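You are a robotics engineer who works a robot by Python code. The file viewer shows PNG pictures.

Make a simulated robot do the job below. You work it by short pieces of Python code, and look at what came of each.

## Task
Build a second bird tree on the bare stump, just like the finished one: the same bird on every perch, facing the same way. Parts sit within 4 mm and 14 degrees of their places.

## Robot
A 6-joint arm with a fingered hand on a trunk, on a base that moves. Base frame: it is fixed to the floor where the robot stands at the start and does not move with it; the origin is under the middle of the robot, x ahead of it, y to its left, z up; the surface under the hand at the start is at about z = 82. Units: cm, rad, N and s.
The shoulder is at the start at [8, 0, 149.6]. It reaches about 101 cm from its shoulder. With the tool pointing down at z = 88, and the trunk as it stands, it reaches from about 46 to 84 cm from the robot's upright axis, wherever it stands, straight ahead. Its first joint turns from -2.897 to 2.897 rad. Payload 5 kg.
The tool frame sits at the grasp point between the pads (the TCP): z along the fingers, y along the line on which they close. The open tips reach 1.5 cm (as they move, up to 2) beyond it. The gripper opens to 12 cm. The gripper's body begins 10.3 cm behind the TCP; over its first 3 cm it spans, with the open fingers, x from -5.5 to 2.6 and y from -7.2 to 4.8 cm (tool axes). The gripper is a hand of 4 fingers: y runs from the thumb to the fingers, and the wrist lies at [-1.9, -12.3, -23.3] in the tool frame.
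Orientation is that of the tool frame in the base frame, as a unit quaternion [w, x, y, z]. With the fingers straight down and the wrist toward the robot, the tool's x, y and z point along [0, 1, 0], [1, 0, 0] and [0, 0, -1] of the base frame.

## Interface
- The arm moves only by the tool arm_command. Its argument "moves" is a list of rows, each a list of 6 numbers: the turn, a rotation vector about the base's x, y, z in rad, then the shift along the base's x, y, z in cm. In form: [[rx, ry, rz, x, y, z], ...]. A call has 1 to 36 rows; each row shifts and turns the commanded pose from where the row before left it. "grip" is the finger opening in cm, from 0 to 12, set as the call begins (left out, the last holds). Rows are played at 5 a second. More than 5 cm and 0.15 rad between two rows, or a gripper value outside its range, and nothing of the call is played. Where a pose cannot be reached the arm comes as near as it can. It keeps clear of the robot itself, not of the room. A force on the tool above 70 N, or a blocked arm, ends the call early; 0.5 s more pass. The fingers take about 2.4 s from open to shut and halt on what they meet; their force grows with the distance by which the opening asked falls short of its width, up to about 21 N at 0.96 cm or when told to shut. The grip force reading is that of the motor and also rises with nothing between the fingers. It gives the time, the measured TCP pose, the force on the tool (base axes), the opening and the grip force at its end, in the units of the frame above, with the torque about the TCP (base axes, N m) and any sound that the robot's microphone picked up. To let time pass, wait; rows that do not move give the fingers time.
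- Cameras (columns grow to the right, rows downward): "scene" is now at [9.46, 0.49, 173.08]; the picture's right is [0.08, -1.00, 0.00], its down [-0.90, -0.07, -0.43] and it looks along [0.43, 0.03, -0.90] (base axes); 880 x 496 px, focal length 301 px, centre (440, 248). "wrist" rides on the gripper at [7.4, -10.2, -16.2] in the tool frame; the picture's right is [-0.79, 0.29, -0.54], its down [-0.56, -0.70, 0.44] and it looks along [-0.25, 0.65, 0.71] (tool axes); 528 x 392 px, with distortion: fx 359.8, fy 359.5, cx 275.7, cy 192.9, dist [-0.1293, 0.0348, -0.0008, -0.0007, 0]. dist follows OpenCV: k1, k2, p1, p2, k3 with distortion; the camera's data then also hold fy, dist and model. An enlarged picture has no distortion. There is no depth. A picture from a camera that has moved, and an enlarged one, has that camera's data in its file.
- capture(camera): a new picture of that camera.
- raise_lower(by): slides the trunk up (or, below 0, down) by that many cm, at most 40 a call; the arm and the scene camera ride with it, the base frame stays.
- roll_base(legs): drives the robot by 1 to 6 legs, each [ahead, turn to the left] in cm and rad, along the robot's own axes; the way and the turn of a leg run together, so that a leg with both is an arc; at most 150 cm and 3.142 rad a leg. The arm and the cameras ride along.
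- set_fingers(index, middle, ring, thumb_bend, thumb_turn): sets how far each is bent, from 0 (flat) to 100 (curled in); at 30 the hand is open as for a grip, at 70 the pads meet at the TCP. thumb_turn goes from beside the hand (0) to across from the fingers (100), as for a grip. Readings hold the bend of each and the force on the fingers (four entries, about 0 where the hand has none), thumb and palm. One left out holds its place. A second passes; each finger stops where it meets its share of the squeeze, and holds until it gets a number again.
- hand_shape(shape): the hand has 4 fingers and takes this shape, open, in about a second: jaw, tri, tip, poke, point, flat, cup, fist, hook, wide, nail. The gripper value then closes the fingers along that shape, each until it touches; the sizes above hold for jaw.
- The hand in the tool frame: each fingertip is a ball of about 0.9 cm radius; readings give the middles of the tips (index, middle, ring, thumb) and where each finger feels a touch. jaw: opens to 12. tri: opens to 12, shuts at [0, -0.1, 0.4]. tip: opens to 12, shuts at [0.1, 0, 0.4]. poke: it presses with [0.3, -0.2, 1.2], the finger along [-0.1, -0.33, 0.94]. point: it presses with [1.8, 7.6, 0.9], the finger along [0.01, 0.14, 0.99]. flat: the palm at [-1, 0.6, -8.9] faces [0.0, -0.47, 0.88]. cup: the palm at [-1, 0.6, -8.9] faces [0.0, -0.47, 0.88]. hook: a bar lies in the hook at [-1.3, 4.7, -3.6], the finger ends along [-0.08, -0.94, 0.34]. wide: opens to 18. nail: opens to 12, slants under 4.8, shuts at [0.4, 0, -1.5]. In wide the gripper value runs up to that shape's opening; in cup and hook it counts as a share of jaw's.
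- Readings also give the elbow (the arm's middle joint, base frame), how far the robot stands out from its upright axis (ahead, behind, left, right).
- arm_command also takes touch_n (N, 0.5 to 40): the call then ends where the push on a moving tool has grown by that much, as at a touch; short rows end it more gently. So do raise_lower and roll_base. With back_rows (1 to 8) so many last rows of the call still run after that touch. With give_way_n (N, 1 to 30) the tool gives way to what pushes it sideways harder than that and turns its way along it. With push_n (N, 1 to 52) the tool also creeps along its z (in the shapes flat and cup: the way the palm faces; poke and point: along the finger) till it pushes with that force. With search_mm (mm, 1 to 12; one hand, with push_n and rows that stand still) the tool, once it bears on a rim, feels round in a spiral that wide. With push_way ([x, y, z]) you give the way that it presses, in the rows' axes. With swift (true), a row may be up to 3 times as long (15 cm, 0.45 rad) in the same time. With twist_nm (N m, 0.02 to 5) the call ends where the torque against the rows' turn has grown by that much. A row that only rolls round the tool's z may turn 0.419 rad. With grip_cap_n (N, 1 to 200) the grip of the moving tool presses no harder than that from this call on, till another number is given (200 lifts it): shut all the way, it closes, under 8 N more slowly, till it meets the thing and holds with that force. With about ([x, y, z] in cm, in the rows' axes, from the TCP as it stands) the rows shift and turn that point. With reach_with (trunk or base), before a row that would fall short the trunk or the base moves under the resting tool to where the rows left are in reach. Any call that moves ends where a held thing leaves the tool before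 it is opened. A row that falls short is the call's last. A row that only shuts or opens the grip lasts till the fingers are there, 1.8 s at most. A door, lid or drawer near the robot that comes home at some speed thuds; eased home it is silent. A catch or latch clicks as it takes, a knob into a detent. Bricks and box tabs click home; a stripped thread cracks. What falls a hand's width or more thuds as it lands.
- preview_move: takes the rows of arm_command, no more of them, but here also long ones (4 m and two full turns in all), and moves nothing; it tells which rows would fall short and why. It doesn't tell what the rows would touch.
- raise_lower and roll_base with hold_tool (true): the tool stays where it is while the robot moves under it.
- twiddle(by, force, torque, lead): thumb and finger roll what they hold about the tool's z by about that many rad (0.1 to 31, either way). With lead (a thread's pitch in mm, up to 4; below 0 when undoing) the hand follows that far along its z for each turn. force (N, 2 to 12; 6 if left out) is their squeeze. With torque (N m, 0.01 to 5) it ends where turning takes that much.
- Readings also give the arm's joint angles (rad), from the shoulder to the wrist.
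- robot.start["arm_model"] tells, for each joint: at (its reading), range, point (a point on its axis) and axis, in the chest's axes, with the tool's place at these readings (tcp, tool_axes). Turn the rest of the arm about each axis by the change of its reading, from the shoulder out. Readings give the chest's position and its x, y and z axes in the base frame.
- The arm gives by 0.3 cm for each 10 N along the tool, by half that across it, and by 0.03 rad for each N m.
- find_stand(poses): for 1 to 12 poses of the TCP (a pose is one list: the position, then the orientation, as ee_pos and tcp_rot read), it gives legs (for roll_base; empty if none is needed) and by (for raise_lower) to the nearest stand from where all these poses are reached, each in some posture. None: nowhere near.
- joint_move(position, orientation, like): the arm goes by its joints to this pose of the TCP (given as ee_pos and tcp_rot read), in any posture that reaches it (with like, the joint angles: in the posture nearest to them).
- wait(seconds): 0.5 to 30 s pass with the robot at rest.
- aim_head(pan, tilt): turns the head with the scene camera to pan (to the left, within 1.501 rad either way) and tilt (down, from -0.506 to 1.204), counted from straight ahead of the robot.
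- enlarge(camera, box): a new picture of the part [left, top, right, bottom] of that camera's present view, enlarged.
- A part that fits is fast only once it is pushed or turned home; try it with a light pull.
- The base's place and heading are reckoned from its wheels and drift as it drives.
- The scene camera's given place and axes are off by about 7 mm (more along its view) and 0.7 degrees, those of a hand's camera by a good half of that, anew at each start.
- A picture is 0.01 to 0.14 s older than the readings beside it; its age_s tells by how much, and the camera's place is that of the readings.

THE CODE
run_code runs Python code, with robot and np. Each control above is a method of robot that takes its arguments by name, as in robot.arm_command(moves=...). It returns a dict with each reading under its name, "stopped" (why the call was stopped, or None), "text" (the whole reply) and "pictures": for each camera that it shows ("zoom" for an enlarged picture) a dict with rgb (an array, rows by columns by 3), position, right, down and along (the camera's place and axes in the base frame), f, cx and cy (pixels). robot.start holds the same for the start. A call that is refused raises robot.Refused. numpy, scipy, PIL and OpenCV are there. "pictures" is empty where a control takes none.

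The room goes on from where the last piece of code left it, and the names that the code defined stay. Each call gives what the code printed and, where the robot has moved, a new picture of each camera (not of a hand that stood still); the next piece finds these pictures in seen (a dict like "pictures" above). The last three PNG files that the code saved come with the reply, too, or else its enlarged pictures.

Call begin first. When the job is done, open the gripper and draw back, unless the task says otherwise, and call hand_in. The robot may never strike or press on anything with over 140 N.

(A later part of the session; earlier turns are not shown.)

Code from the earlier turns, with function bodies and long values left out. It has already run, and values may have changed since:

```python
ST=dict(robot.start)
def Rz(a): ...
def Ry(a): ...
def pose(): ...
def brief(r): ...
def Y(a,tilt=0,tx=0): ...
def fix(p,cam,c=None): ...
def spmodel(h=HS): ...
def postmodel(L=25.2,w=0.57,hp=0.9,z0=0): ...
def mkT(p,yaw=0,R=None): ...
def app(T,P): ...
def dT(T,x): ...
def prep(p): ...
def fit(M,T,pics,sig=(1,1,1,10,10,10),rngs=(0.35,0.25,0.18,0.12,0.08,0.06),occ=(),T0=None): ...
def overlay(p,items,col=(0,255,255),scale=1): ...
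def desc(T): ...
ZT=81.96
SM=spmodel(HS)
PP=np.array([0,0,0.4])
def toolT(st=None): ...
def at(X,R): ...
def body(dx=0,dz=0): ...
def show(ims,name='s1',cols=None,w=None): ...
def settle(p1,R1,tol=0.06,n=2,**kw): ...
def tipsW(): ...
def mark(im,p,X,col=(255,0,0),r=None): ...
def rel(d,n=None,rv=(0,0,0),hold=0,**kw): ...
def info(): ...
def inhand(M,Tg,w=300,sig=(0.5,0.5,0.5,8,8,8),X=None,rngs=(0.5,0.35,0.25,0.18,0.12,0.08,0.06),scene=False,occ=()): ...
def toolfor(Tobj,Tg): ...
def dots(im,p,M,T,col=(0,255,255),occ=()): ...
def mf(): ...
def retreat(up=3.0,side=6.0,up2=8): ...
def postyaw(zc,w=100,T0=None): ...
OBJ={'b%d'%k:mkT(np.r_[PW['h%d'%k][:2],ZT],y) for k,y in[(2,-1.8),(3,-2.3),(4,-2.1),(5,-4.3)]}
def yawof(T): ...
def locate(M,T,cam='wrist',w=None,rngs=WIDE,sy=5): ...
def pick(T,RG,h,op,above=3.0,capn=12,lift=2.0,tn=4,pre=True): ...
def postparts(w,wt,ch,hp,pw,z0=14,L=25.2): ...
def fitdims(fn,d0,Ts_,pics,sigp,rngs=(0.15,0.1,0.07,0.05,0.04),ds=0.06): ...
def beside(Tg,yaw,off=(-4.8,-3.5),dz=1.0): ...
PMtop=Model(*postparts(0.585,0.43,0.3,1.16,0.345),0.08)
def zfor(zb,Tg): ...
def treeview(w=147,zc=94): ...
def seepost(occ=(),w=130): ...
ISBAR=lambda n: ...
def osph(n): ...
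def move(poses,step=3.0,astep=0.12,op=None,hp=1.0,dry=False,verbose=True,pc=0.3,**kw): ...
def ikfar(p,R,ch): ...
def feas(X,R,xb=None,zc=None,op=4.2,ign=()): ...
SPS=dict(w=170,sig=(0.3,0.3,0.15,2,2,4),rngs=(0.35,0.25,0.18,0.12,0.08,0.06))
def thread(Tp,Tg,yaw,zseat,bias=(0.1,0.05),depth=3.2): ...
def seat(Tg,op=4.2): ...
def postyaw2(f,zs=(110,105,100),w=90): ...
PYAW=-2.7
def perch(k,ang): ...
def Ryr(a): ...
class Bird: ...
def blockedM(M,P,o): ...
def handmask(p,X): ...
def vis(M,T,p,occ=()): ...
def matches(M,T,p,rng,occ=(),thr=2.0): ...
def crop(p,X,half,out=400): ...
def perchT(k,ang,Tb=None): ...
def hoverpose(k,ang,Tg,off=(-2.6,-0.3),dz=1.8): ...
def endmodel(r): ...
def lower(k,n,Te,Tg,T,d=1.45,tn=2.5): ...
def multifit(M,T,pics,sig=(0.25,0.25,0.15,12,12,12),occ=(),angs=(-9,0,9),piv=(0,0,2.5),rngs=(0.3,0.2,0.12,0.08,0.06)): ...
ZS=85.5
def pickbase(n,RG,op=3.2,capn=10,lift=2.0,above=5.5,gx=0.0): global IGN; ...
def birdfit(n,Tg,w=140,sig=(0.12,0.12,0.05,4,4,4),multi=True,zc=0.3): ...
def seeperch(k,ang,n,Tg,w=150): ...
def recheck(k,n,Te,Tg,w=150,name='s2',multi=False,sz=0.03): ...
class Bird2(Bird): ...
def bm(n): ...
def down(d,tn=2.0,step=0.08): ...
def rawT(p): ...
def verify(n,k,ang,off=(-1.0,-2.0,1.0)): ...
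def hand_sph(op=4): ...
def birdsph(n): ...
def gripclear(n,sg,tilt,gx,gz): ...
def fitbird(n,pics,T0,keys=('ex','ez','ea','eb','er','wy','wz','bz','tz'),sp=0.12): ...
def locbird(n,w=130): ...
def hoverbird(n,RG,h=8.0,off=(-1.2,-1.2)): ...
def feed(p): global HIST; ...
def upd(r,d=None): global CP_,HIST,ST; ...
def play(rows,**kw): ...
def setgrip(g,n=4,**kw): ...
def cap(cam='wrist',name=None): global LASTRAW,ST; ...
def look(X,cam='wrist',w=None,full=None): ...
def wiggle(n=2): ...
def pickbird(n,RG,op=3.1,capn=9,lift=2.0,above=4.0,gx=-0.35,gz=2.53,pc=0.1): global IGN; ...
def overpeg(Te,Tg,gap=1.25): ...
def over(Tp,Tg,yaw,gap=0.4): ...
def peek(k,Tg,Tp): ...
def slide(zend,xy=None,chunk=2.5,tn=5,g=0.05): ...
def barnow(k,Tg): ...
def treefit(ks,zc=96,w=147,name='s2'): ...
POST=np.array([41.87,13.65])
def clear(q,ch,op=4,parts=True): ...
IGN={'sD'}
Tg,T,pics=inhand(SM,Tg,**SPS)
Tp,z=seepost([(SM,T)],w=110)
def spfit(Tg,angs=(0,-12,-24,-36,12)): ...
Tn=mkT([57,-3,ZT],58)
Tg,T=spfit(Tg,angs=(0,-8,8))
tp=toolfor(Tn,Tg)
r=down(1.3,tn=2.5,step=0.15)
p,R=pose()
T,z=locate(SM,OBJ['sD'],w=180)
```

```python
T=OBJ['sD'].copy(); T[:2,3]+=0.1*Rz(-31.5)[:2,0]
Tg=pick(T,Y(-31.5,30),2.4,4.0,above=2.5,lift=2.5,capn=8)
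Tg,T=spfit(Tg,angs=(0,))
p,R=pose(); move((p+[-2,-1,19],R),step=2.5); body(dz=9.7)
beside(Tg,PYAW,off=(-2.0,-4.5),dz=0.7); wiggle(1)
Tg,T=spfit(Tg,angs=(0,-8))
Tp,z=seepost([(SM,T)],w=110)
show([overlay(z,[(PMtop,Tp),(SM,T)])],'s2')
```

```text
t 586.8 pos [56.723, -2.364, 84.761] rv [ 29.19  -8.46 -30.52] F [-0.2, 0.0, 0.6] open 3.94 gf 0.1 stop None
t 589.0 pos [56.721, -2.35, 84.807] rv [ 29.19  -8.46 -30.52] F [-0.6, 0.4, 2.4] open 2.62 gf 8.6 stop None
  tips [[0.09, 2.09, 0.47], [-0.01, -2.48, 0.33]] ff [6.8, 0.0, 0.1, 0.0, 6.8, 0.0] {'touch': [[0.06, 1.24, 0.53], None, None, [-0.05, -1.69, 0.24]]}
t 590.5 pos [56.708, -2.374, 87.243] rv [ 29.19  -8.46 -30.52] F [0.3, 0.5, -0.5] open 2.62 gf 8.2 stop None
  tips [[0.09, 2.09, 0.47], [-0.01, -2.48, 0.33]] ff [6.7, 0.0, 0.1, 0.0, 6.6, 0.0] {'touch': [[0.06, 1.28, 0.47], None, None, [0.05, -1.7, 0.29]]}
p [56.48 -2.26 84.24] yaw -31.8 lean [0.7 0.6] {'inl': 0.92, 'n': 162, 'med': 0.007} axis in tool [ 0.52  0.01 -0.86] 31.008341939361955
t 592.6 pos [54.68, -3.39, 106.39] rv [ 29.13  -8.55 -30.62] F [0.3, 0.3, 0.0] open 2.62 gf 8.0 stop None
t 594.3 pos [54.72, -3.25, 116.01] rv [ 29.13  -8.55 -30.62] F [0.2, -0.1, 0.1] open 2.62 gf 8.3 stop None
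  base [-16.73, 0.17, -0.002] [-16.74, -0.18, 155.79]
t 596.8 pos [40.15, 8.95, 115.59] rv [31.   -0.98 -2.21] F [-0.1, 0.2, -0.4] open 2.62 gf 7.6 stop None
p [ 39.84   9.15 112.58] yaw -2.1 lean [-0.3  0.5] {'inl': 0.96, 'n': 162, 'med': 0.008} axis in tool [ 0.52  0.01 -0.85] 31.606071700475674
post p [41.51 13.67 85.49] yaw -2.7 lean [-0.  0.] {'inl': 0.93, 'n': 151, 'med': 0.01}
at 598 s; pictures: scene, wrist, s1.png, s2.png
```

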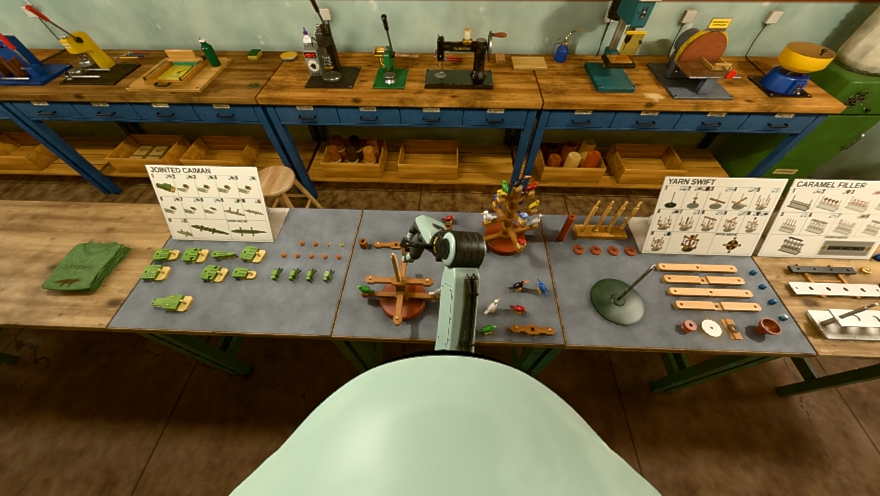

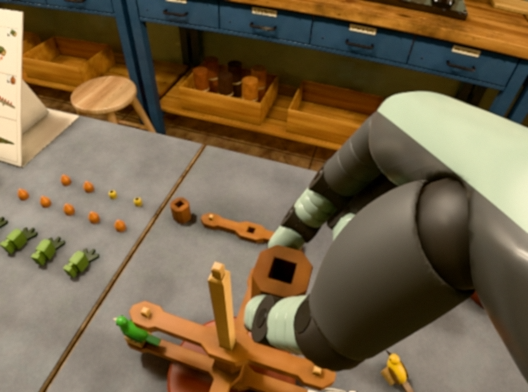

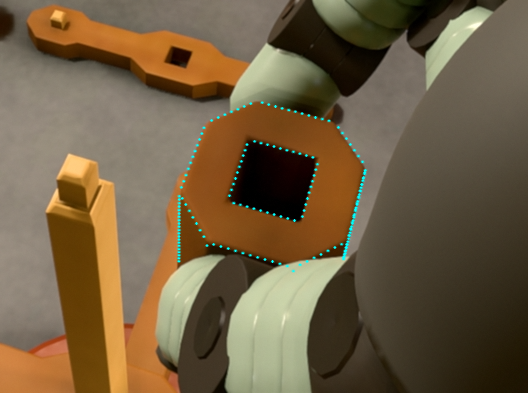

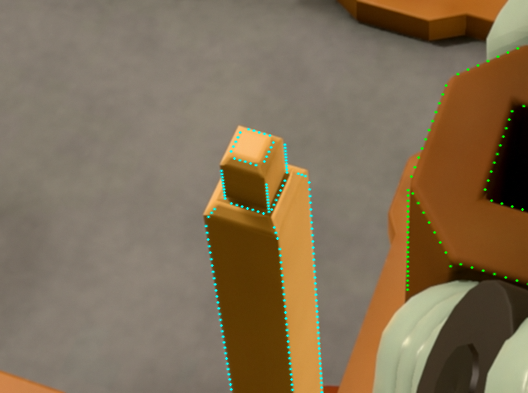

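```python
def thread(Tp,Tg,yaw,zseat,bias=(0.28,0.06)):
    Tq=Tp.copy(); Tq[:2,3]+=bias
    tp=over(Tq,Tg,yaw)
    d=(tp[0]-ST['ee_pos'])*0.6; r=rel([d[0],d[1],-1.1],4,hold=1,touch_n=3); brief(r)
    if r['stopped']: return False
    r=down(1.8,tn=3.5,step=0.18); info()
    zb=(toolT()@Tg)[2,3]; print('bottom',zb)
    if r['stopped']: return False
    return slide(zfor(zseat+0.6,Tg))
def finish_spacer(n,j,Tg,ret=(3,6,6)):
    global IGN
    r=rel([0,0,-1.2],8,hold=2,touch_n=2.5); brief(r); zb=(toolT()@Tg)[2,3]; print('seat',zb,ZS+5*j-3.6)
    assert abs(zb-(ZS+5*j-3.7))<0.5
    setgrip(4.2,6); retreat(*ret); OBJ[n]=mkT(np.r_[POST,ZS+5*j-3.6],PYAW); IGN=set()
ok=thread(Tp,Tg,PYAW,ZS+11.4)
if ok: finish_spacer('sD',3,Tg); TT_=treefit([1,2,3])
```

```text
t 600.4 pos [41.979, 13.693, 115.234] rv [31.53 -1.23 -2.54] F [-0.1, -0.1, -0.1] open 2.57 gf 7.8 stop None
   err [-0.05 -0.02 -0.06]
t 601.7 pos [42.003, 13.734, 114.135] rv [31.51 -1.31 -2.54] F [0.9, -0.3, 0.0] open 2.55 gf 8.1 stop None
t 604.3 pos [41.997, 13.739, 112.349] rv [31.53 -1.15 -2.63] F [-2.0, -0.2, -0.1] open 2.54 gf 8.4 stop None
  went 1.79 [-2.13  0.7   0.65]
  tips [[0.09, 2.09, 0.47], [-0.06, -2.39, 0.26]] ff [5.4, 0.1, 0.0, 0.0, 7.8, 0.0] {'touch': [[0.1, 1.4, 0.52], None, None, [0.01, -1.69, 0.28]]}
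bottom 109.31115839992411
[41.883, 13.767, 109.898] [-0.17  0.8   0.13] 6.9 6.9 2.49 
[41.875, 13.873, 107.359] [-0.54 -0.01  0.05] 6.6 6.9 2.49 
[41.861, 13.88, 104.875] [-0.39 -0.16  0.1 ] 6.9 7.2 2.69 
[41.867, 13.844, 102.293] [-0.2  -0.1  -0.25] 6.8 7.1 2.69 
[41.918, 13.838, 100.585] [-0.18 -0.42  0.13] 6.7 7.1 2.63 
t 617.2 pos [42.0, 13.76, 99.92] rv [31.51 -1.31 -2.54] F [0.0, 0.9, 0.5] open 2.61 gf 8.0 stop stopped in row 7: the force on the tool changed by as much as was asked; the commanded pose now lies on the row's line, as far along as the tool got
seat 96.88145925388284 96.9
t 622.4 pos [41.64, 5.95, 110.44] rv [31.51 -1.31 -2.54] F [0.6, 0.0, 0.0] open 3.96 gf 0.0 stop None
bar 1 p [41.89 13.64 85.51] yaw -2.8 lean [-0. -0.] {'inl': 0.61, 'n': 288, 'med': 0.027}
bar 2 p [41.87 13.62 90.5 ] yaw -91.2 lean [-0.  0.] {'inl': 0.71, 'n': 350, 'med': 0.019}
bar 3 p [41.89 13.63 95.51] yaw -2.6 lean [-0. -0.] {'inl': 0.53, 'n': 330, 'med': 0.028}
at 622 s; pictures: scene, wrist, s2.png
```

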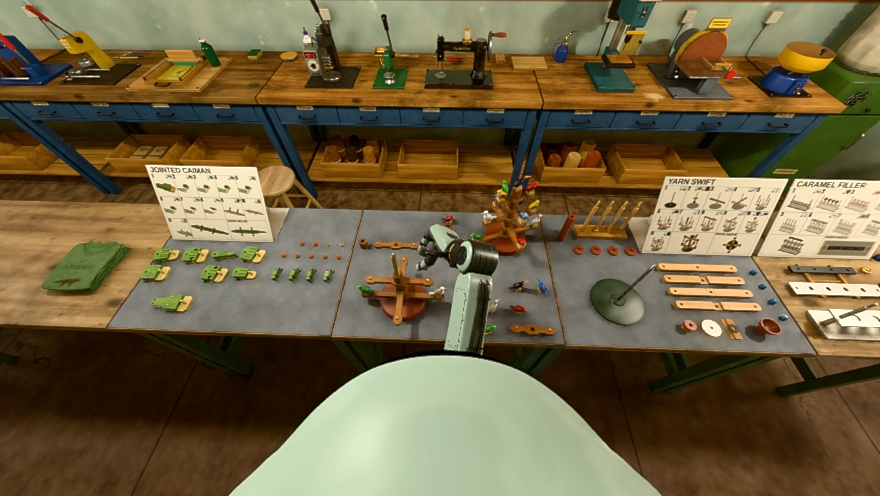

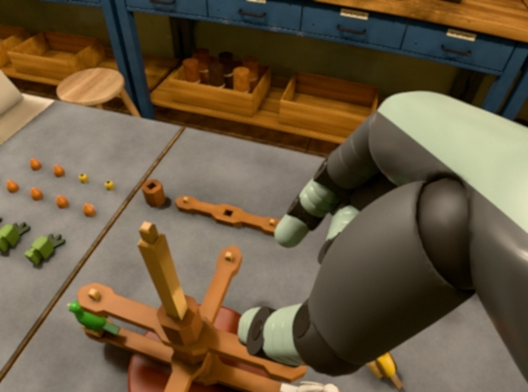

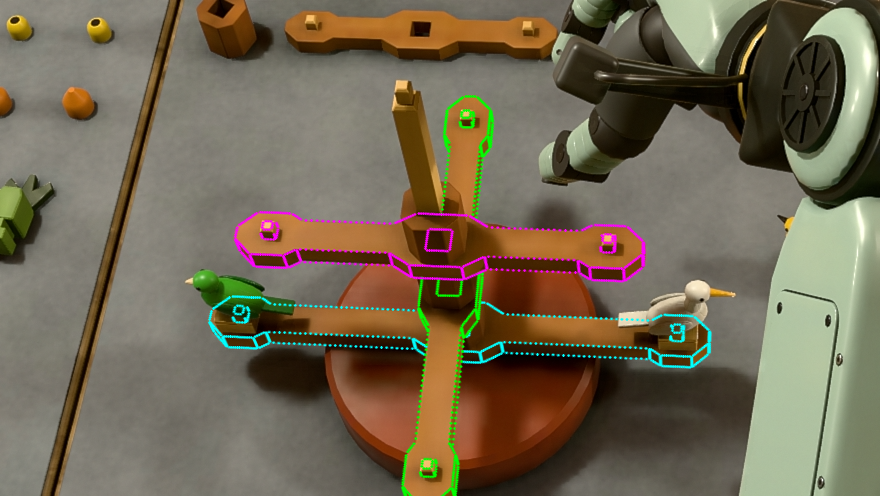

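```python
for nm,X,yw,tls in[('2far+87',perch(2,0)+[0.1,0,2.5],87.3,(0,-10)),('2far-93',perch(2,0)+[0,0,1.1],-92.7,(0,10)),('2near+87',perch(2,180)+[0,0,1.1],87.3,(0,10)),('2near-93',perch(2,180)+[0,0,2.5],-92.7,(0,10))]:
    for xb,zc in[(-16.7,156),(-16.7,149),(-10,156),(-20,152)]:
        print(nm,xb,zc,[feas(X,Y(yw,tl),xb,zc,3.2,['b2']) for tl in tls])
for xb,zc in[(-16.7,140),(-10,146),(-10,152)]:
    print('bB',xb,zc,[feas(app(OBJ['bB'],np.array([-0.1,0,2.5])),Y(yawof(OBJ['bB'])+90,tl),xb,zc,3.1,['bB']) for tl in(0,-10)])
print('rA',[feas(app(OBJ['rA'],np.array([-0.1,0,2.5])),Y(yawof(OBJ['rA'])+90,tl),None,None,3.1,['rA']) for tl in(-10,-20)])
for hd in(130,150,165): print(hd,feas([37.6,-26.5,84.5],Y(hd-270,-15),None,152,3.1,['rA']),'|',feas([37.6,-26.5,83.1],Y(hd-90,0),None,152,3.1,['rA']))
for hd in(0,20,40): print(hd,feas([37.6,-26.5,84.5],Y(hd+90,-15),None,152,3.1,['rA']),'|',feas([37.6,-26.5,83.1],Y(hd-90,0),None,152,3.1,['rA']))
```

```text
2far+87 -16.7 156 ['mg 0.60 j2 0.74 ', 'mg 0.65 j2 0.56 ']
2far+87 -16.7 149 ['mg 0.42 j2 0.68 ', 'mg 0.48 j2 0.55 ']
2far+87 -10 156 ['mg 0.47 j2 0.48 ', 'mg 0.55 j2 0.36 ']
2far+87 -20 152 ['mg 0.45 j2 0.88 ', 'mg 0.62 j2 0.66 ']
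2far-93 -16.7 156 ['no', 'mg 0.47 j2 0.71 hand_post 2.0']
2far-93 -16.7 149 ['mg 0.23 j2 0.79 ', 'mg 0.26 j2 0.64 hand_post 2.0']
2far-93 -10 156 ['mg 0.24 j2 0.59 arm_post 2.9', 'mg 0.29 j2 0.47 hand_post 2.0']
2far-93 -20 152 ['no', 'mg 0.46 j2 0.81 hand_post 2.0']
2near+87 -16.7 156 ['mg 0.38 j2 0.08 ', 'mg 0.27 j2 0.18 hand_post 2.0']
2near+87 -16.7 149 ['mg 0.22 j2 0.10 ', 'mg 0.12 j2 0.19 hand_post 2.0']
2near+87 -10 156 ['mg 0.37 j2 -0.09 ', 'mg 0.25 j2 0.01 hand_post 2.0']
2near+87 -20 152 ['mg 0.30 j2 0.16 ', 'mg 0.20 j2 0.26 hand_post 2.0']
2near-93 -16.7 156 ['no', 'mg 0.02 j2 0.13 ']
2near-93 -16.7 149 ['no', 'no']
2near-93 -10 156 ['no', 'no']
2near-93 -20 152 ['no', 'no']
bB -16.7 140 ['mg 0.72 j2 0.77 @sC -0.4', 'mg 0.61 j2 0.83 @sC -0.5']
bB -10 146 ['mg 0.95 j2 0.55 @sC -0.4', 'mg 0.89 j2 0.58 @sC -0.5']
bB -10 152 ['mg 0.66 j2 0.61 @sC -0.4', 'mg 0.55 j2 0.67 @sC -0.5']
rA ['mg 1.17 j2 0.10 @b5 2.4', 'mg 1.12 j2 0.12 @b5 2.4']
130 no | mg 0.63 j2 0.40 @b5 2.1 @wA 2.1
150 mg 0.36 j2 0.65 @wA 2.5 | mg 0.52 j2 0.56 @b5 2.7 @wA 1.2
165 mg 0.40 j2 0.51 @wA 2.2 | mg 0.38 j2 0.73 @wA 1.4
0 mg 0.37 j2 0.57 @wA 2.8 | mg 0.68 j2 0.23 @wA 2.6
20 no | mg 0.88 j2 0.14 
40 no | mg 1.05 j2 0.09 @b5 2.3
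at 622 s; pictures: none, as the robot has not moved
```

```python
OBJ['bA'][:2,3]+=[-0.15,0.05]
RG=Y(-62,0); hb=hoverbird('bA',RG,8.0,(-1.0,-1.3))
move([([44,-6,114],Y(-15,15)),([45,-24,108],Y(-50,0))],step=3); body(dz=-6.5); setgrip(3.2)
move([(hb[0]+[0,1,6],RG),hb],step=2.5); wiggle(1)
locbird('bA')
```

```text
t 625.3 pos [45.0, -24.04, 108.01] rv [  0.33   0.17 -50.12] F [-0.6, 0.1, 0.8] open 3.95 gf 0.0 stop None
t 626.6 pos [45.03, -23.93, 101.54] rv [  0.25   0.08 -50.12] F [0.3, 0.3, -0.5] open 3.95 gf 0.0 stop None
  base [-16.73, 0.17, -0.002] [-16.74, -0.21, 149.11]
t 630.1 pos [44.63, -35.55, 90.33] rv [  0.09   0.43 -61.65] F [0.4, 0.4, -0.3] open 3.3 gf 0.0 stop None
{'ex': 1.07, 'ez': 4.0, 'ea': 0.7, 'eb': 0.63, 'er': 0.66, 'wy': 0.84, 'wz': 2.5, 'bz': 2.48, 'tz': 1.43}
bA p [ 45.81 -35.94  81.96] yaw 29.8 lean [-0.  0.] {'inl': 0.89, 'n': 221, 'med': 0.009}
at 631 s; pictures: scene, wrist, s1.png
```

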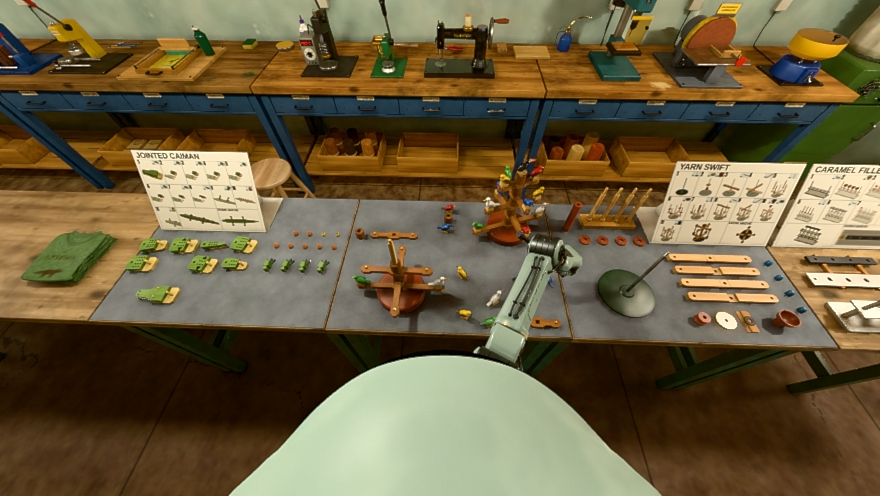

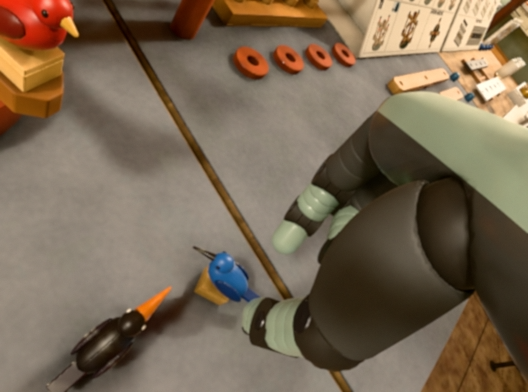

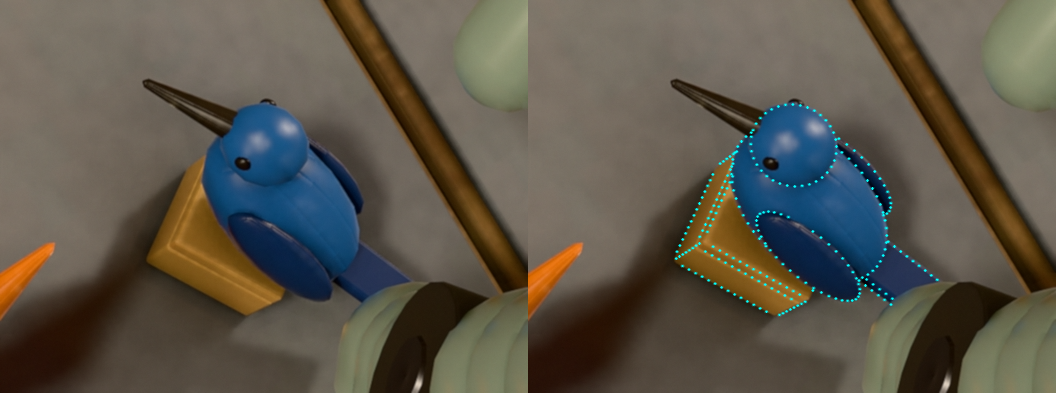

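```python
def pickbase(n,RG,op=3.2,capn=10,lift=2.0,above=5.5,gx=0.0,pc=0.1):
    global IGN
    IGN={n}; T=OBJ[n]; G=app(T,np.array([gx,0,1.05])); setgrip(op,3)
    a=at(G+[0,0,above],RG); move(a,step=1.5,verbose=False); rel([0,0,0],1); cap()
    a=at(G+[0,0,0.8],RG); r=move(a,step=0.6,touch_n=3,verbose=False,pc=pc); cap()
    if r['stopped']: raise RuntimeError('touched early')
    d=at(G,RG)[0]-ST['ee_pos']; r=rel([d[0],d[1],-0.2],1); r=rel([0,0,d[2]+0.2-0.25],8,hold=1,touch_n=2.5); cap(); brief(ST); print('   err',ST['ee_pos']-at(G,RG)[0])
    if ST['ee_pos'][2]-at(G,RG)[0][2]>0.45: raise RuntimeError('touched early')
    r=setgrip(0,8,grip_cap_n=capn); cap(); brief(ST); info()
    Tg=np.linalg.inv(toolT())@T
    r=rel([0,0,lift],int(lift/0.5),hold=1); brief(r); info()
    return Tg
n='bA'; Tg=pickbase(n,Y(yawof(OBJ[n])-90,4)); print(Tg[:3,3])
Tg,T,z=birdfit(n,Tg,sig=(0.2,0.2,0.05,6,6,6)); show([z['rgb'],overlay(z,[(bm(n),T)])],'s1')
hp_=hoverpose(2,0,Tg,off=(-2.4,-0.5),dz=1.8); p,R=pose()
PATH=[(p+[0,1,10],R),([48,-8,112],Y(-25,4)),([52,6,119],Y(-15,4)),([53,20,116],Y(-25,4)),([53,17,106],Y(-60,4)),(hp_[0]+[1,0,5],hp_[1]),hp_]
move(PATH,dry=True)
```

```text
t 637.5 pos [45.861, -36.01, 83.503] rv [  3.57  -2.08 -60.2 ] F [-0.7, -0.7, 0.0] open 3.28 gf 0.1 stop stopped in row 7: the force on the tool changed by as much as was asked; the commanded pose now lies on the row's line, as far along as the tool got
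   err [ 0.07 -0.06  0.1 ]
t 639.8 pos [45.859, -36.018, 83.527] rv [  3.5   -2.21 -60.23] F [-1.1, -1.5, 2.1] open 1.26 gf 10.1 stop None
  tips [[0.16, 1.7, 0.51], [0.01, -1.6, 0.43]] ff [11.6, 0.0, 0.0, 0.1, 9.6, 0.1] {'touch': [[0.2, 1.17, 0.73], None, None, [0.03, -0.92, 0.35]]}
t 641.0 pos [45.824, -35.986, 85.506] rv [  3.48  -2.29 -60.29] F [1.0, -0.8, -0.2] open 1.26 gf 10.1 stop None
  tips [[0.16, 1.7, 0.51], [-0.02, -1.76, 0.44]] ff [9.8, 0.0, 0.0, 0.1, 9.8, 0.0] {'touch': [[0.24, 1.04, 0.49], None, None, [0.08, -0.9, 0.38]]}
[-0.11 -0.09  1.56]
held p [ 45.84 -35.9   83.95] yaw 31.8 lean [ 0.4 -1.4] {'inl': 0.83, 'n': 144, 'med': 0.01} Tg [-0.02 -0.08  1.57]
PLAN False {'arm_post': 4.6, 'hand_post': 1.0, '@k': 2.7, '@sD': 2.1, '@b2': 2.2} 0.0 [-0.45  0.67  0.    0.96 -0.64 -1.88  1.98] every row is in reach
at 641 s; pictures: scene, wrist, s1.png
```

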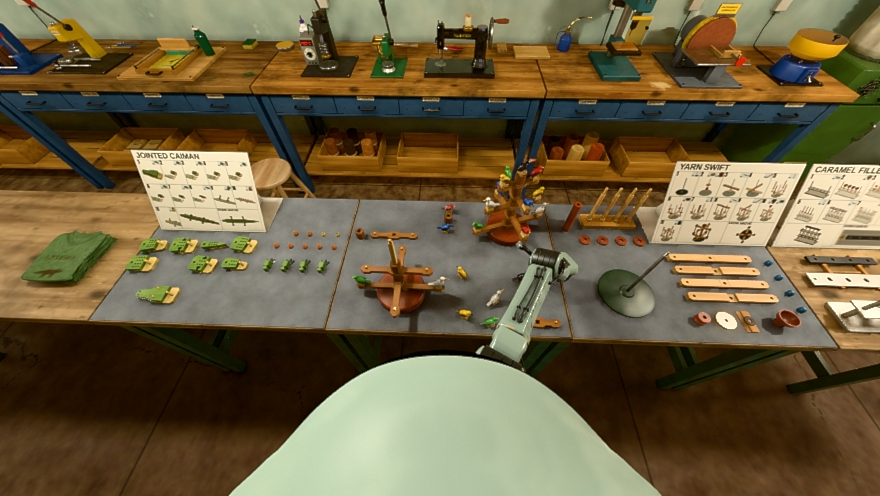

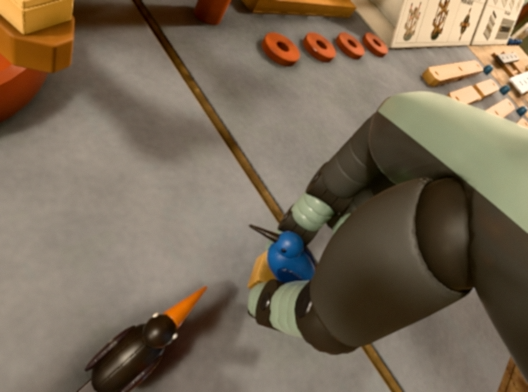

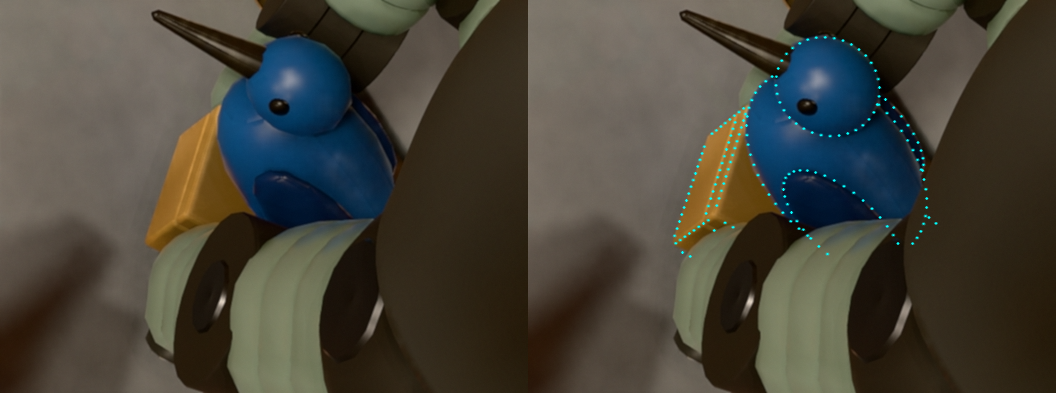

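```python
hp_=hoverpose(2,0,Tg,off=(-0.9,-2.4),dz=1.8)
PATH=[(p+[0,1,10],R),([48,-8,112],Y(-25,4)),([52,6,119],Y(-15,4)),([54,20,116],Y(-25,4)),([54,18,106],Y(-60,4)),(hp_[0]+[1,0,5],hp_[1]),hp_]
move(PATH,step=3); wiggle(2)
Tg,Te=seeperch(2,0,n,Tg)
tp=overpeg(Te,Tg,gap=1.25); Tg,Te,T=recheck(2,n,Te,Tg)
```

```text
t 649.7 pos [51.819, 16.019, 95.302] rv [  1.54  -4.08 -92.83] F [-0.6, -0.1, 0.3] open 1.25 gf 10.2 stop None
held p [52.08 16.   93.72] yaw -4.0 lean [-0.5  0. ] {'inl': 0.84, 'n': 143, 'med': 0.012} Tg [ 0.07 -0.08  1.58]
perch p [52.8  13.44 91.87] yaw -1.6 lean [0. 0.] {'inl': 0.65, 'n': 125, 'med': 0.019} vs p [52.72 13.42 91.88] yaw -1.2 lean [ 0. -0.]
   free p [52.72 13.25 91.51] yaw -1.7 lean [0.  1.9] {'inl': 0.73, 'n': 140, 'med': 0.011}
held p [52.81 13.47 93.15] yaw -1.5 lean [0. 0.] {'inl': 0.84, 'n': 144, 'med': 0.012} Tg [ 0.08 -0.07  1.58]
perch p [52.83 13.51 91.87] yaw -1.6 lean [0. 0.] {'inl': 0.65, 'n': 89, 'med': 0.017} | bird-perch [-0.02 -0.04  1.28]
at 653 s; pictures: scene, wrist, s1.png, s2.png
```

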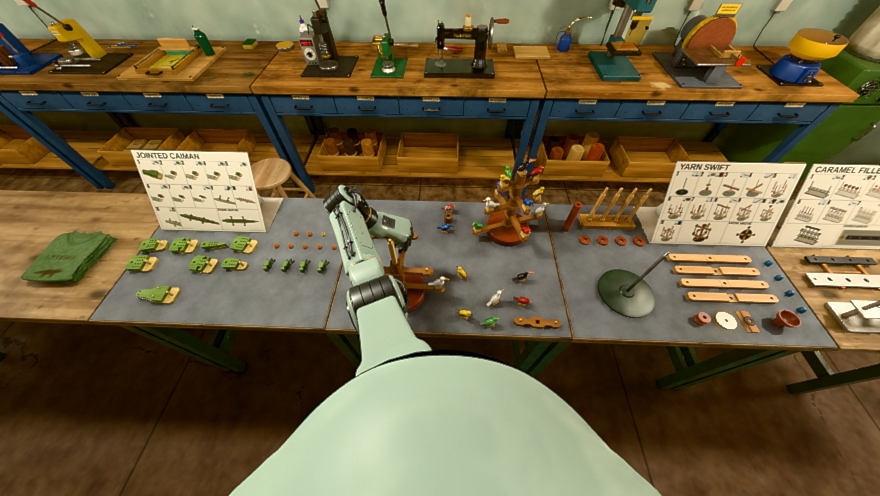

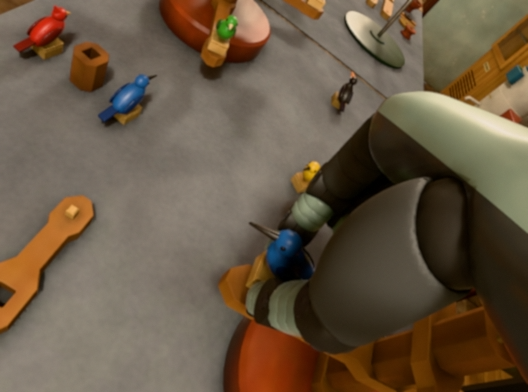

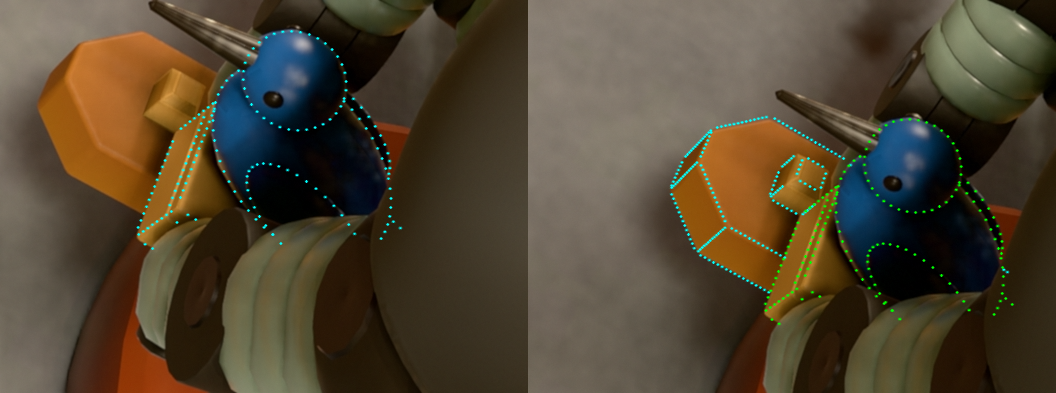

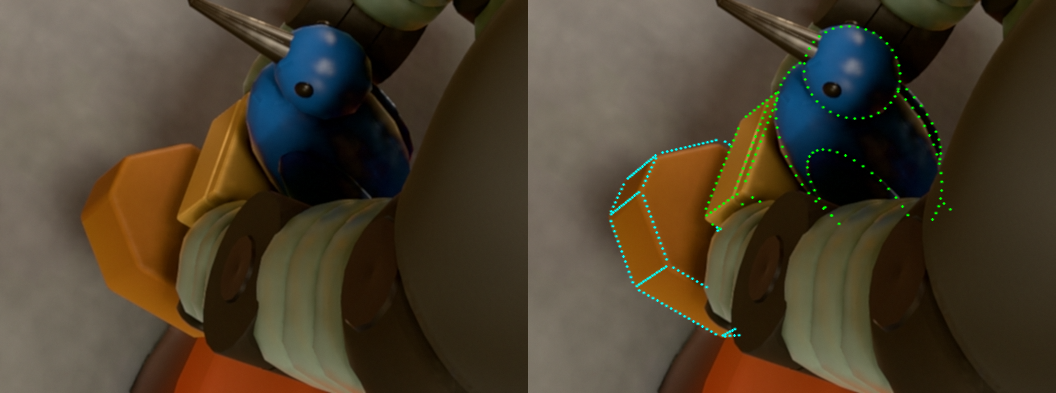

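```python
def aim(T,Te,bias=0.12):
    o=np.array(fix(cap(),'wrist')['position']); ry=(o-Te[:3,3]); ry/=ry[2]; e=Te[:3,3]+bias*ry-T[:3,3]; print('shift',e[:2]); rel([e[0],e[1],0],1)
aim(T,Te); r=down(0.85)
Tg,Te2,T=recheck(2,n,Te,Tg)
```

```text
shift [0.07 0.11]
t 656.5 pos [52.717, 13.59, 93.885] rv [  1.35  -3.51 -90.54] F [0.7, 0.7, 0.3] open 1.25 gf 10.1 stop None
  went 0.83 [-0.01 -0.08 -0.04]
held p [52.88 13.62 92.33] yaw -1.7 lean [-0.2  0. ] {'inl': 0.82, 'n': 141, 'med': 0.012} Tg [ 0.08 -0.08  1.58]
perch p [52.85 13.49 91.87] yaw -1.6 lean [0. 0.] {'inl': 0.65, 'n': 70, 'med': 0.014} | bird-perch [0.03 0.13 0.46]
at 657 s; pictures: scene, wrist, s2.png
```

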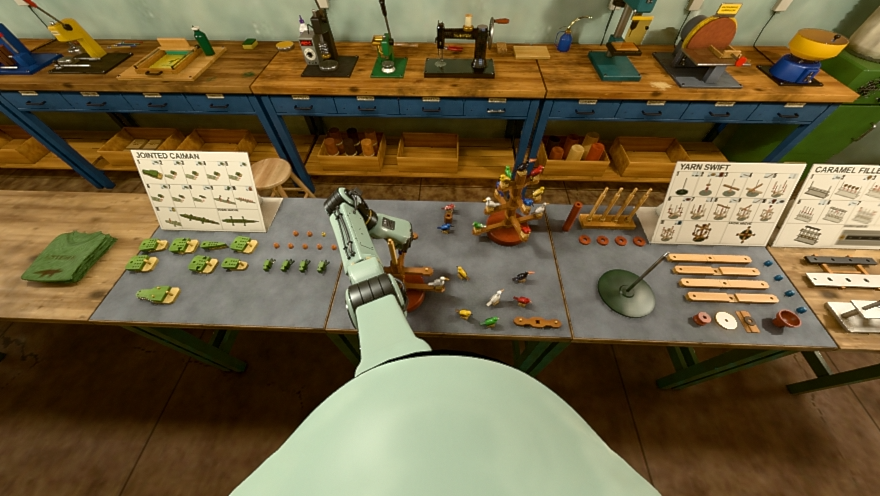

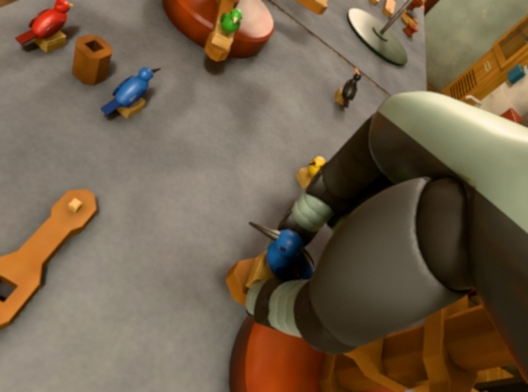

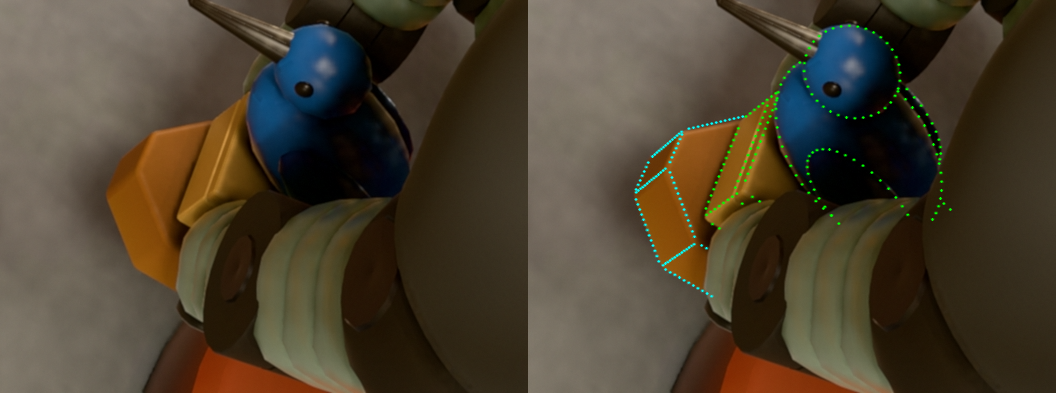

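```python
r=down(0.28); r=rel([0,-0.33,0],4,rv=(0,0,np.radians(-1.2)),hold=1,touch_n=3); brief(r)
Tg,Te2,T=recheck(2,n,Te,Tg,name='s1')
def release(n,k,ang,up=5.5,op=3.3,voff=(-0.6,-1.8,1.0)):
    global IGN
    setgrip(op,6); p,R=pose(); move((p+[0,0,up],R),step=0.7,pc=-1,verbose=False); OBJ[n]=perchT(k,ang); IGN=set(); verify(n,k,ang,voff)
OBJ['b2']=mkT(np.r_[POST,ZS+5],-92.7)
release(n,2,0)
```

```text
t 657.9 pos [52.697, 13.59, 93.631] rv [  1.35  -3.51 -90.54] F [-0.6, 0.2, 0.5] open 1.25 gf 10.0 stop None
  went 0.27 [ 0.34 -0.35  0.01]
t 659.1 pos [52.696, 13.268, 93.615] rv [  1.27  -3.62 -91.58] F [-0.3, 0.0, -0.6] open 1.25 gf 9.9 stop None
held p [52.88 13.31 92.05] yaw -2.7 lean [-0.2 -0. ] {'inl': 0.81, 'n': 138, 'med': 0.011} Tg [ 0.09 -0.09  1.57]
perch p [52.78 13.19 91.87] yaw -1.7 lean [0. 0.] {'inl': 0.64, 'n': 66, 'med': 0.016} | bird-perch [0.09 0.12 0.18]
perch p [52.78 13.27 91.88] yaw -3.3 lean [-0. -0.] {'inl': 0.61, 'n': 120, 'med': 0.014}
bird  p [52.77 13.27 91.88] yaw -2.0 lean [-0.  -0.2] {'inl': 0.89, 'n': 219, 'med': 0.009} | bird-perch [-0.01 -0.01  0.  ]
at 665 s; pictures: scene, wrist, s1.png, s2.png
```

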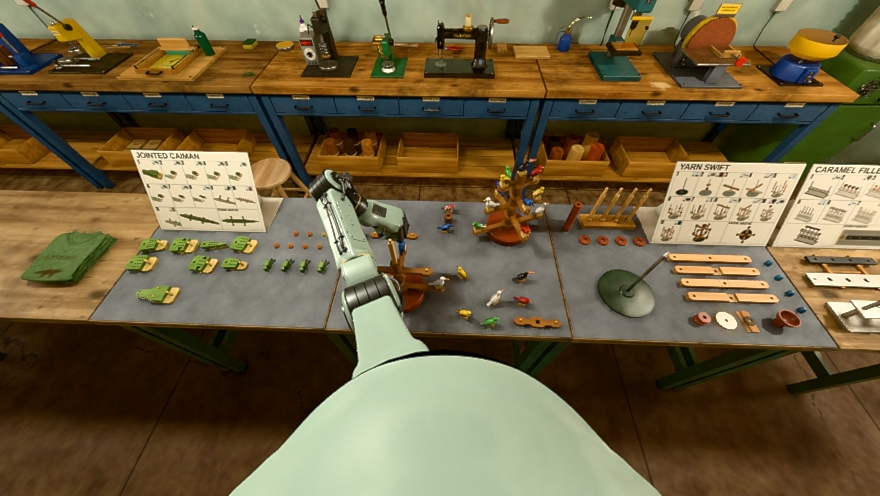

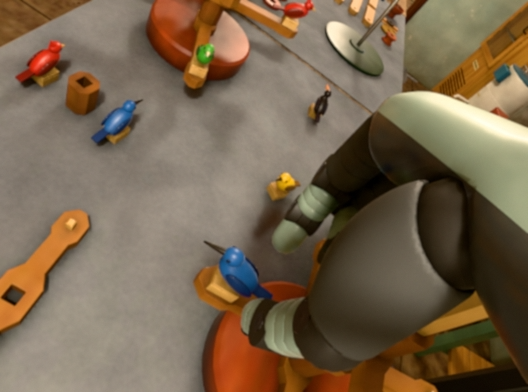

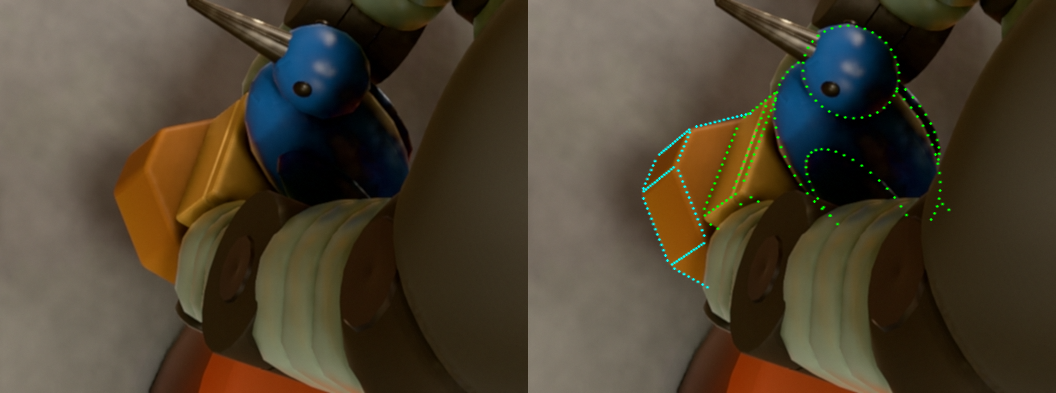

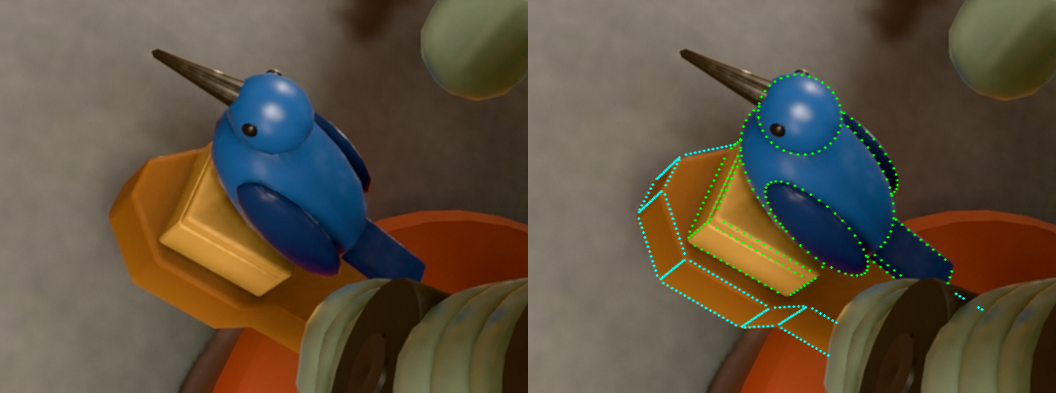

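```python
n='rA'; OBJ[n][:2,3]+=[-0.1,0.05]; RG=Y(yawof(OBJ[n])+90,-15); hb=hoverbird(n,RG,8.5,(-0.5,-1.2)); p,R=pose()
move([([54,18,106],Y(-60,4)),([54,20,116],Y(-25,4)),([52,6,119],Y(-15,4)),([46,-10,113],Y(-22,0)),(hb[0]+[0,0,8],RG),hb],step=3); wiggle(1)
locbird(n)
print([feas([40,-30,84.5],Y(yw,-15),None,None,3.1,['rA']) for yw in(-110,-120)],[feas([40,-30,83.1],Y(yw,4),None,None,3.1,['rA']) for yw in(70,60)])
print([feas([37.5,-28,84.5],Y(yw,-15),None,None,3.1,['rA']) for yw in(-110,-120)],[feas([37.5,-28,83.1],Y(yw,4),None,None,3.1,['rA']) for yw in(70,60)])
```

```text
t 672.0 pos [36.31, -26.28, 90.93] rv [-14.89   4.36 -31.25] F [0.4, -0.3, 0.8] open 3.22 gf 0.1 stop None
{'ex': 1.1, 'ez': 4.0, 'ea': 0.71, 'eb': 0.62, 'er': 0.67, 'wy': 0.85, 'wz': 2.49, 'bz': 2.5, 'tz': 1.45}
rA p [ 37.36 -26.52  81.96] yaw -121.9 lean [-0.  0.] {'inl': 0.89, 'n': 201, 'med': 0.009}
['mg 0.41 j2 0.67 ', 'mg 0.33 j2 0.82 tree 1.3 @k 2.9'] ['no', 'no']
['mg 0.32 j2 0.54 ', 'mg 0.28 j2 0.62 '] ['mg 0.43 j2 0.75 @wA 2.5', 'mg 0.45 j2 0.63 @b5 2.7 @wA 2.7']
at 673 s; pictures: scene, wrist, s1.png
```

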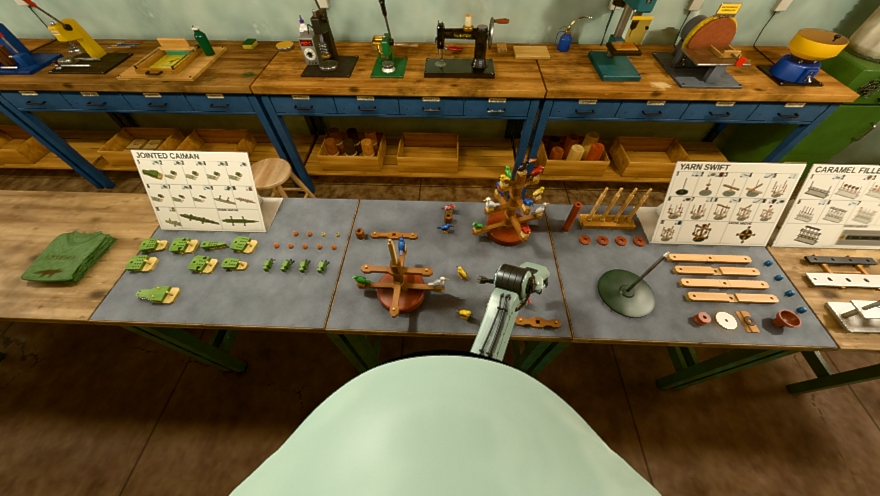

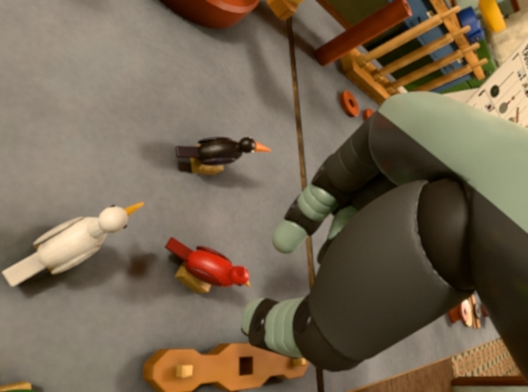

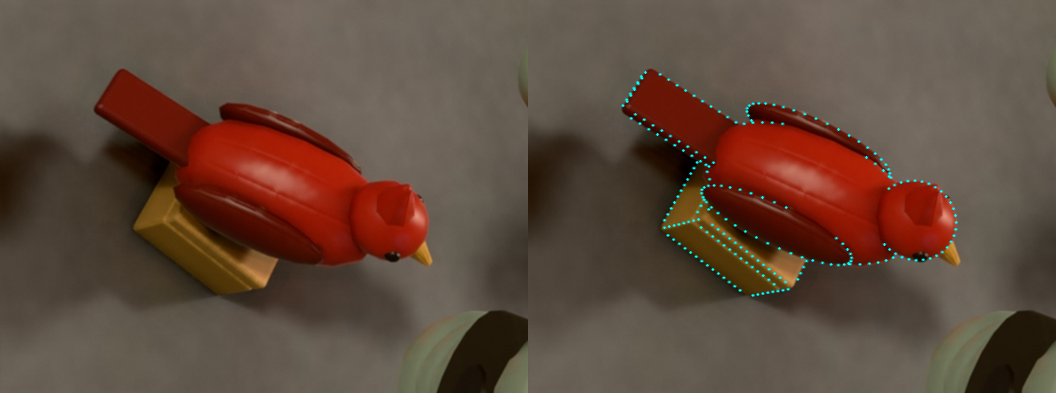

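```python
def reorient(n,RG,Tn,capn=6,lift=1.5):
    Tg=pickbird(n,RG,gx=-0.1,gz=2.5,capn=capn,lift=lift)
    Tg,T,z=birdfit(n,Tg,sig=(0.2,0.2,0.05,6,6,6))
    tp=toolfor(Tn,Tg); move((tp[0]+[0,0,lift],tp[1]),step=1.5,astep=0.1); rel([0,0,0],1)
    Tg,T,z=birdfit(n,Tg,sig=(0.2,0.2,0.08,6,6,6)); show([z['rgb'],overlay(z,[(bm(n),T)])],'s2')
    tp=toolfor(Tn,Tg); move((tp[0]+[0,0,0.5],tp[1]),step=0.7,verbose=False); r=down(0.8,tn=1.8,step=0.1); T=toolT()@Tg; print(desc(T))
    assert abs(T[2,3]-ZT)<0.35
    OBJ[n]=mkT(np.r_[T[:2,3],ZT],yawof(T)); setgrip(3.4,6); p,R=pose(); move((p+[0,0,5.5],R),step=0.8,pc=-1,verbose=False)
reorient(n,Y(yawof(OBJ[n])+90,-15),mkT([37.6,-27.8,ZT],155))
IGN=set(); RG=Y(65,4); hb=hoverbird(n,RG,8.0,(-1.0,-1.3)); p,R=pose()
move([(p+[0,0,3],R),([37,-27,95],Y(-55,-8)),([37,-27,95],Y(5,0)),(hb[0]+[0,0,2],RG),hb],step=2.5); wiggle(1)
locbird(n)
```

```text
t 677.8 pos [37.462, -26.364, 84.859] rv [-14.78   4.5  -31.67] F [0.3, -0.9, -0.3] open 3.02 gf 0.0 stop None
   err [-0.   -0.02  0.01]
t 680.4 pos [37.469, -26.377, 84.883] rv [-14.78   4.47 -31.68] F [-0.2, 1.1, 0.0] open 1.15 gf 6.0 stop None
  tips [[0.23, 1.63, 0.48], [0.03, -1.8, 0.44]] ff [5.9, 0.0, 0.0, 0.0, 5.8, 0.0] {'touch': [[0.02, 0.86, 0.51], None, None, [-0.01, -1.03, 0.39]]}
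t 681.4 pos [37.472, -26.372, 86.406] rv [-14.81   4.44 -31.77] F [0.4, 0.6, 0.8] open 1.15 gf 6.0 stop None
  tips [[0.23, 1.63, 0.48], [0.03, -1.8, 0.44]] ff [5.8, 0.0, 0.0, 0.0, 5.9, 0.0] {'touch': [[0.06, 0.9, 0.43], None, None, [-0.08, -1.01, 0.41]]}
held p [ 37.27 -26.48  83.52] yaw -121.4 lean [-0.8  0.9] {'inl': 0.83, 'n': 128, 'med': 0.009} Tg [ 0.57 -0.09  2.86]
t 684.9 pos [37.688, -28.004, 86.406] rv [  -8.13   15.87 -114.65] F [0.1, 0.7, -0.1] open 1.15 gf 5.9 stop None
held p [ 37.61 -27.81  83.51] yaw 155.5 lean [-0.6  0.1] {'inl': 0.84, 'n': 131, 'med': 0.008} Tg [ 0.59 -0.08  2.88]
t 688.1 pos [37.61, -27.97, 84.83] rv [  -8.43   16.18 -115.2 ] F [0.2, -0.2, 0.6] open 1.14 gf 6.0 stop stopped in row 8: the force on the tool changed by as much as was asked; the commanded pose now lies on the row's line, as far along as the tool got
  went 0.58 [ 0.2 -0.2  0.6]
p [ 37.51 -27.77  81.9 ] yaw 154.9 lean [-0.1  0.2]
t 698.7 pos [37.949, -29.39, 90.409] rv [ 3.42  2.22 65.02] F [-0.7, 0.2, 0.0] open 3.14 gf 0.0 stop None
{'ex': 1.1, 'ez': 3.99, 'ea': 0.69, 'eb': 0.63, 'er': 0.67, 'wy': 0.85, 'wz': 2.49, 'bz': 2.48, 'tz': 1.42}
rA p [ 37.33 -27.84  81.96] yaw 154.7 lean [0. 0.] {'inl': 0.9, 'n': 211, 'med': 0.009}
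at 699 s; pictures: scene, wrist, s2.png, s1.png
```

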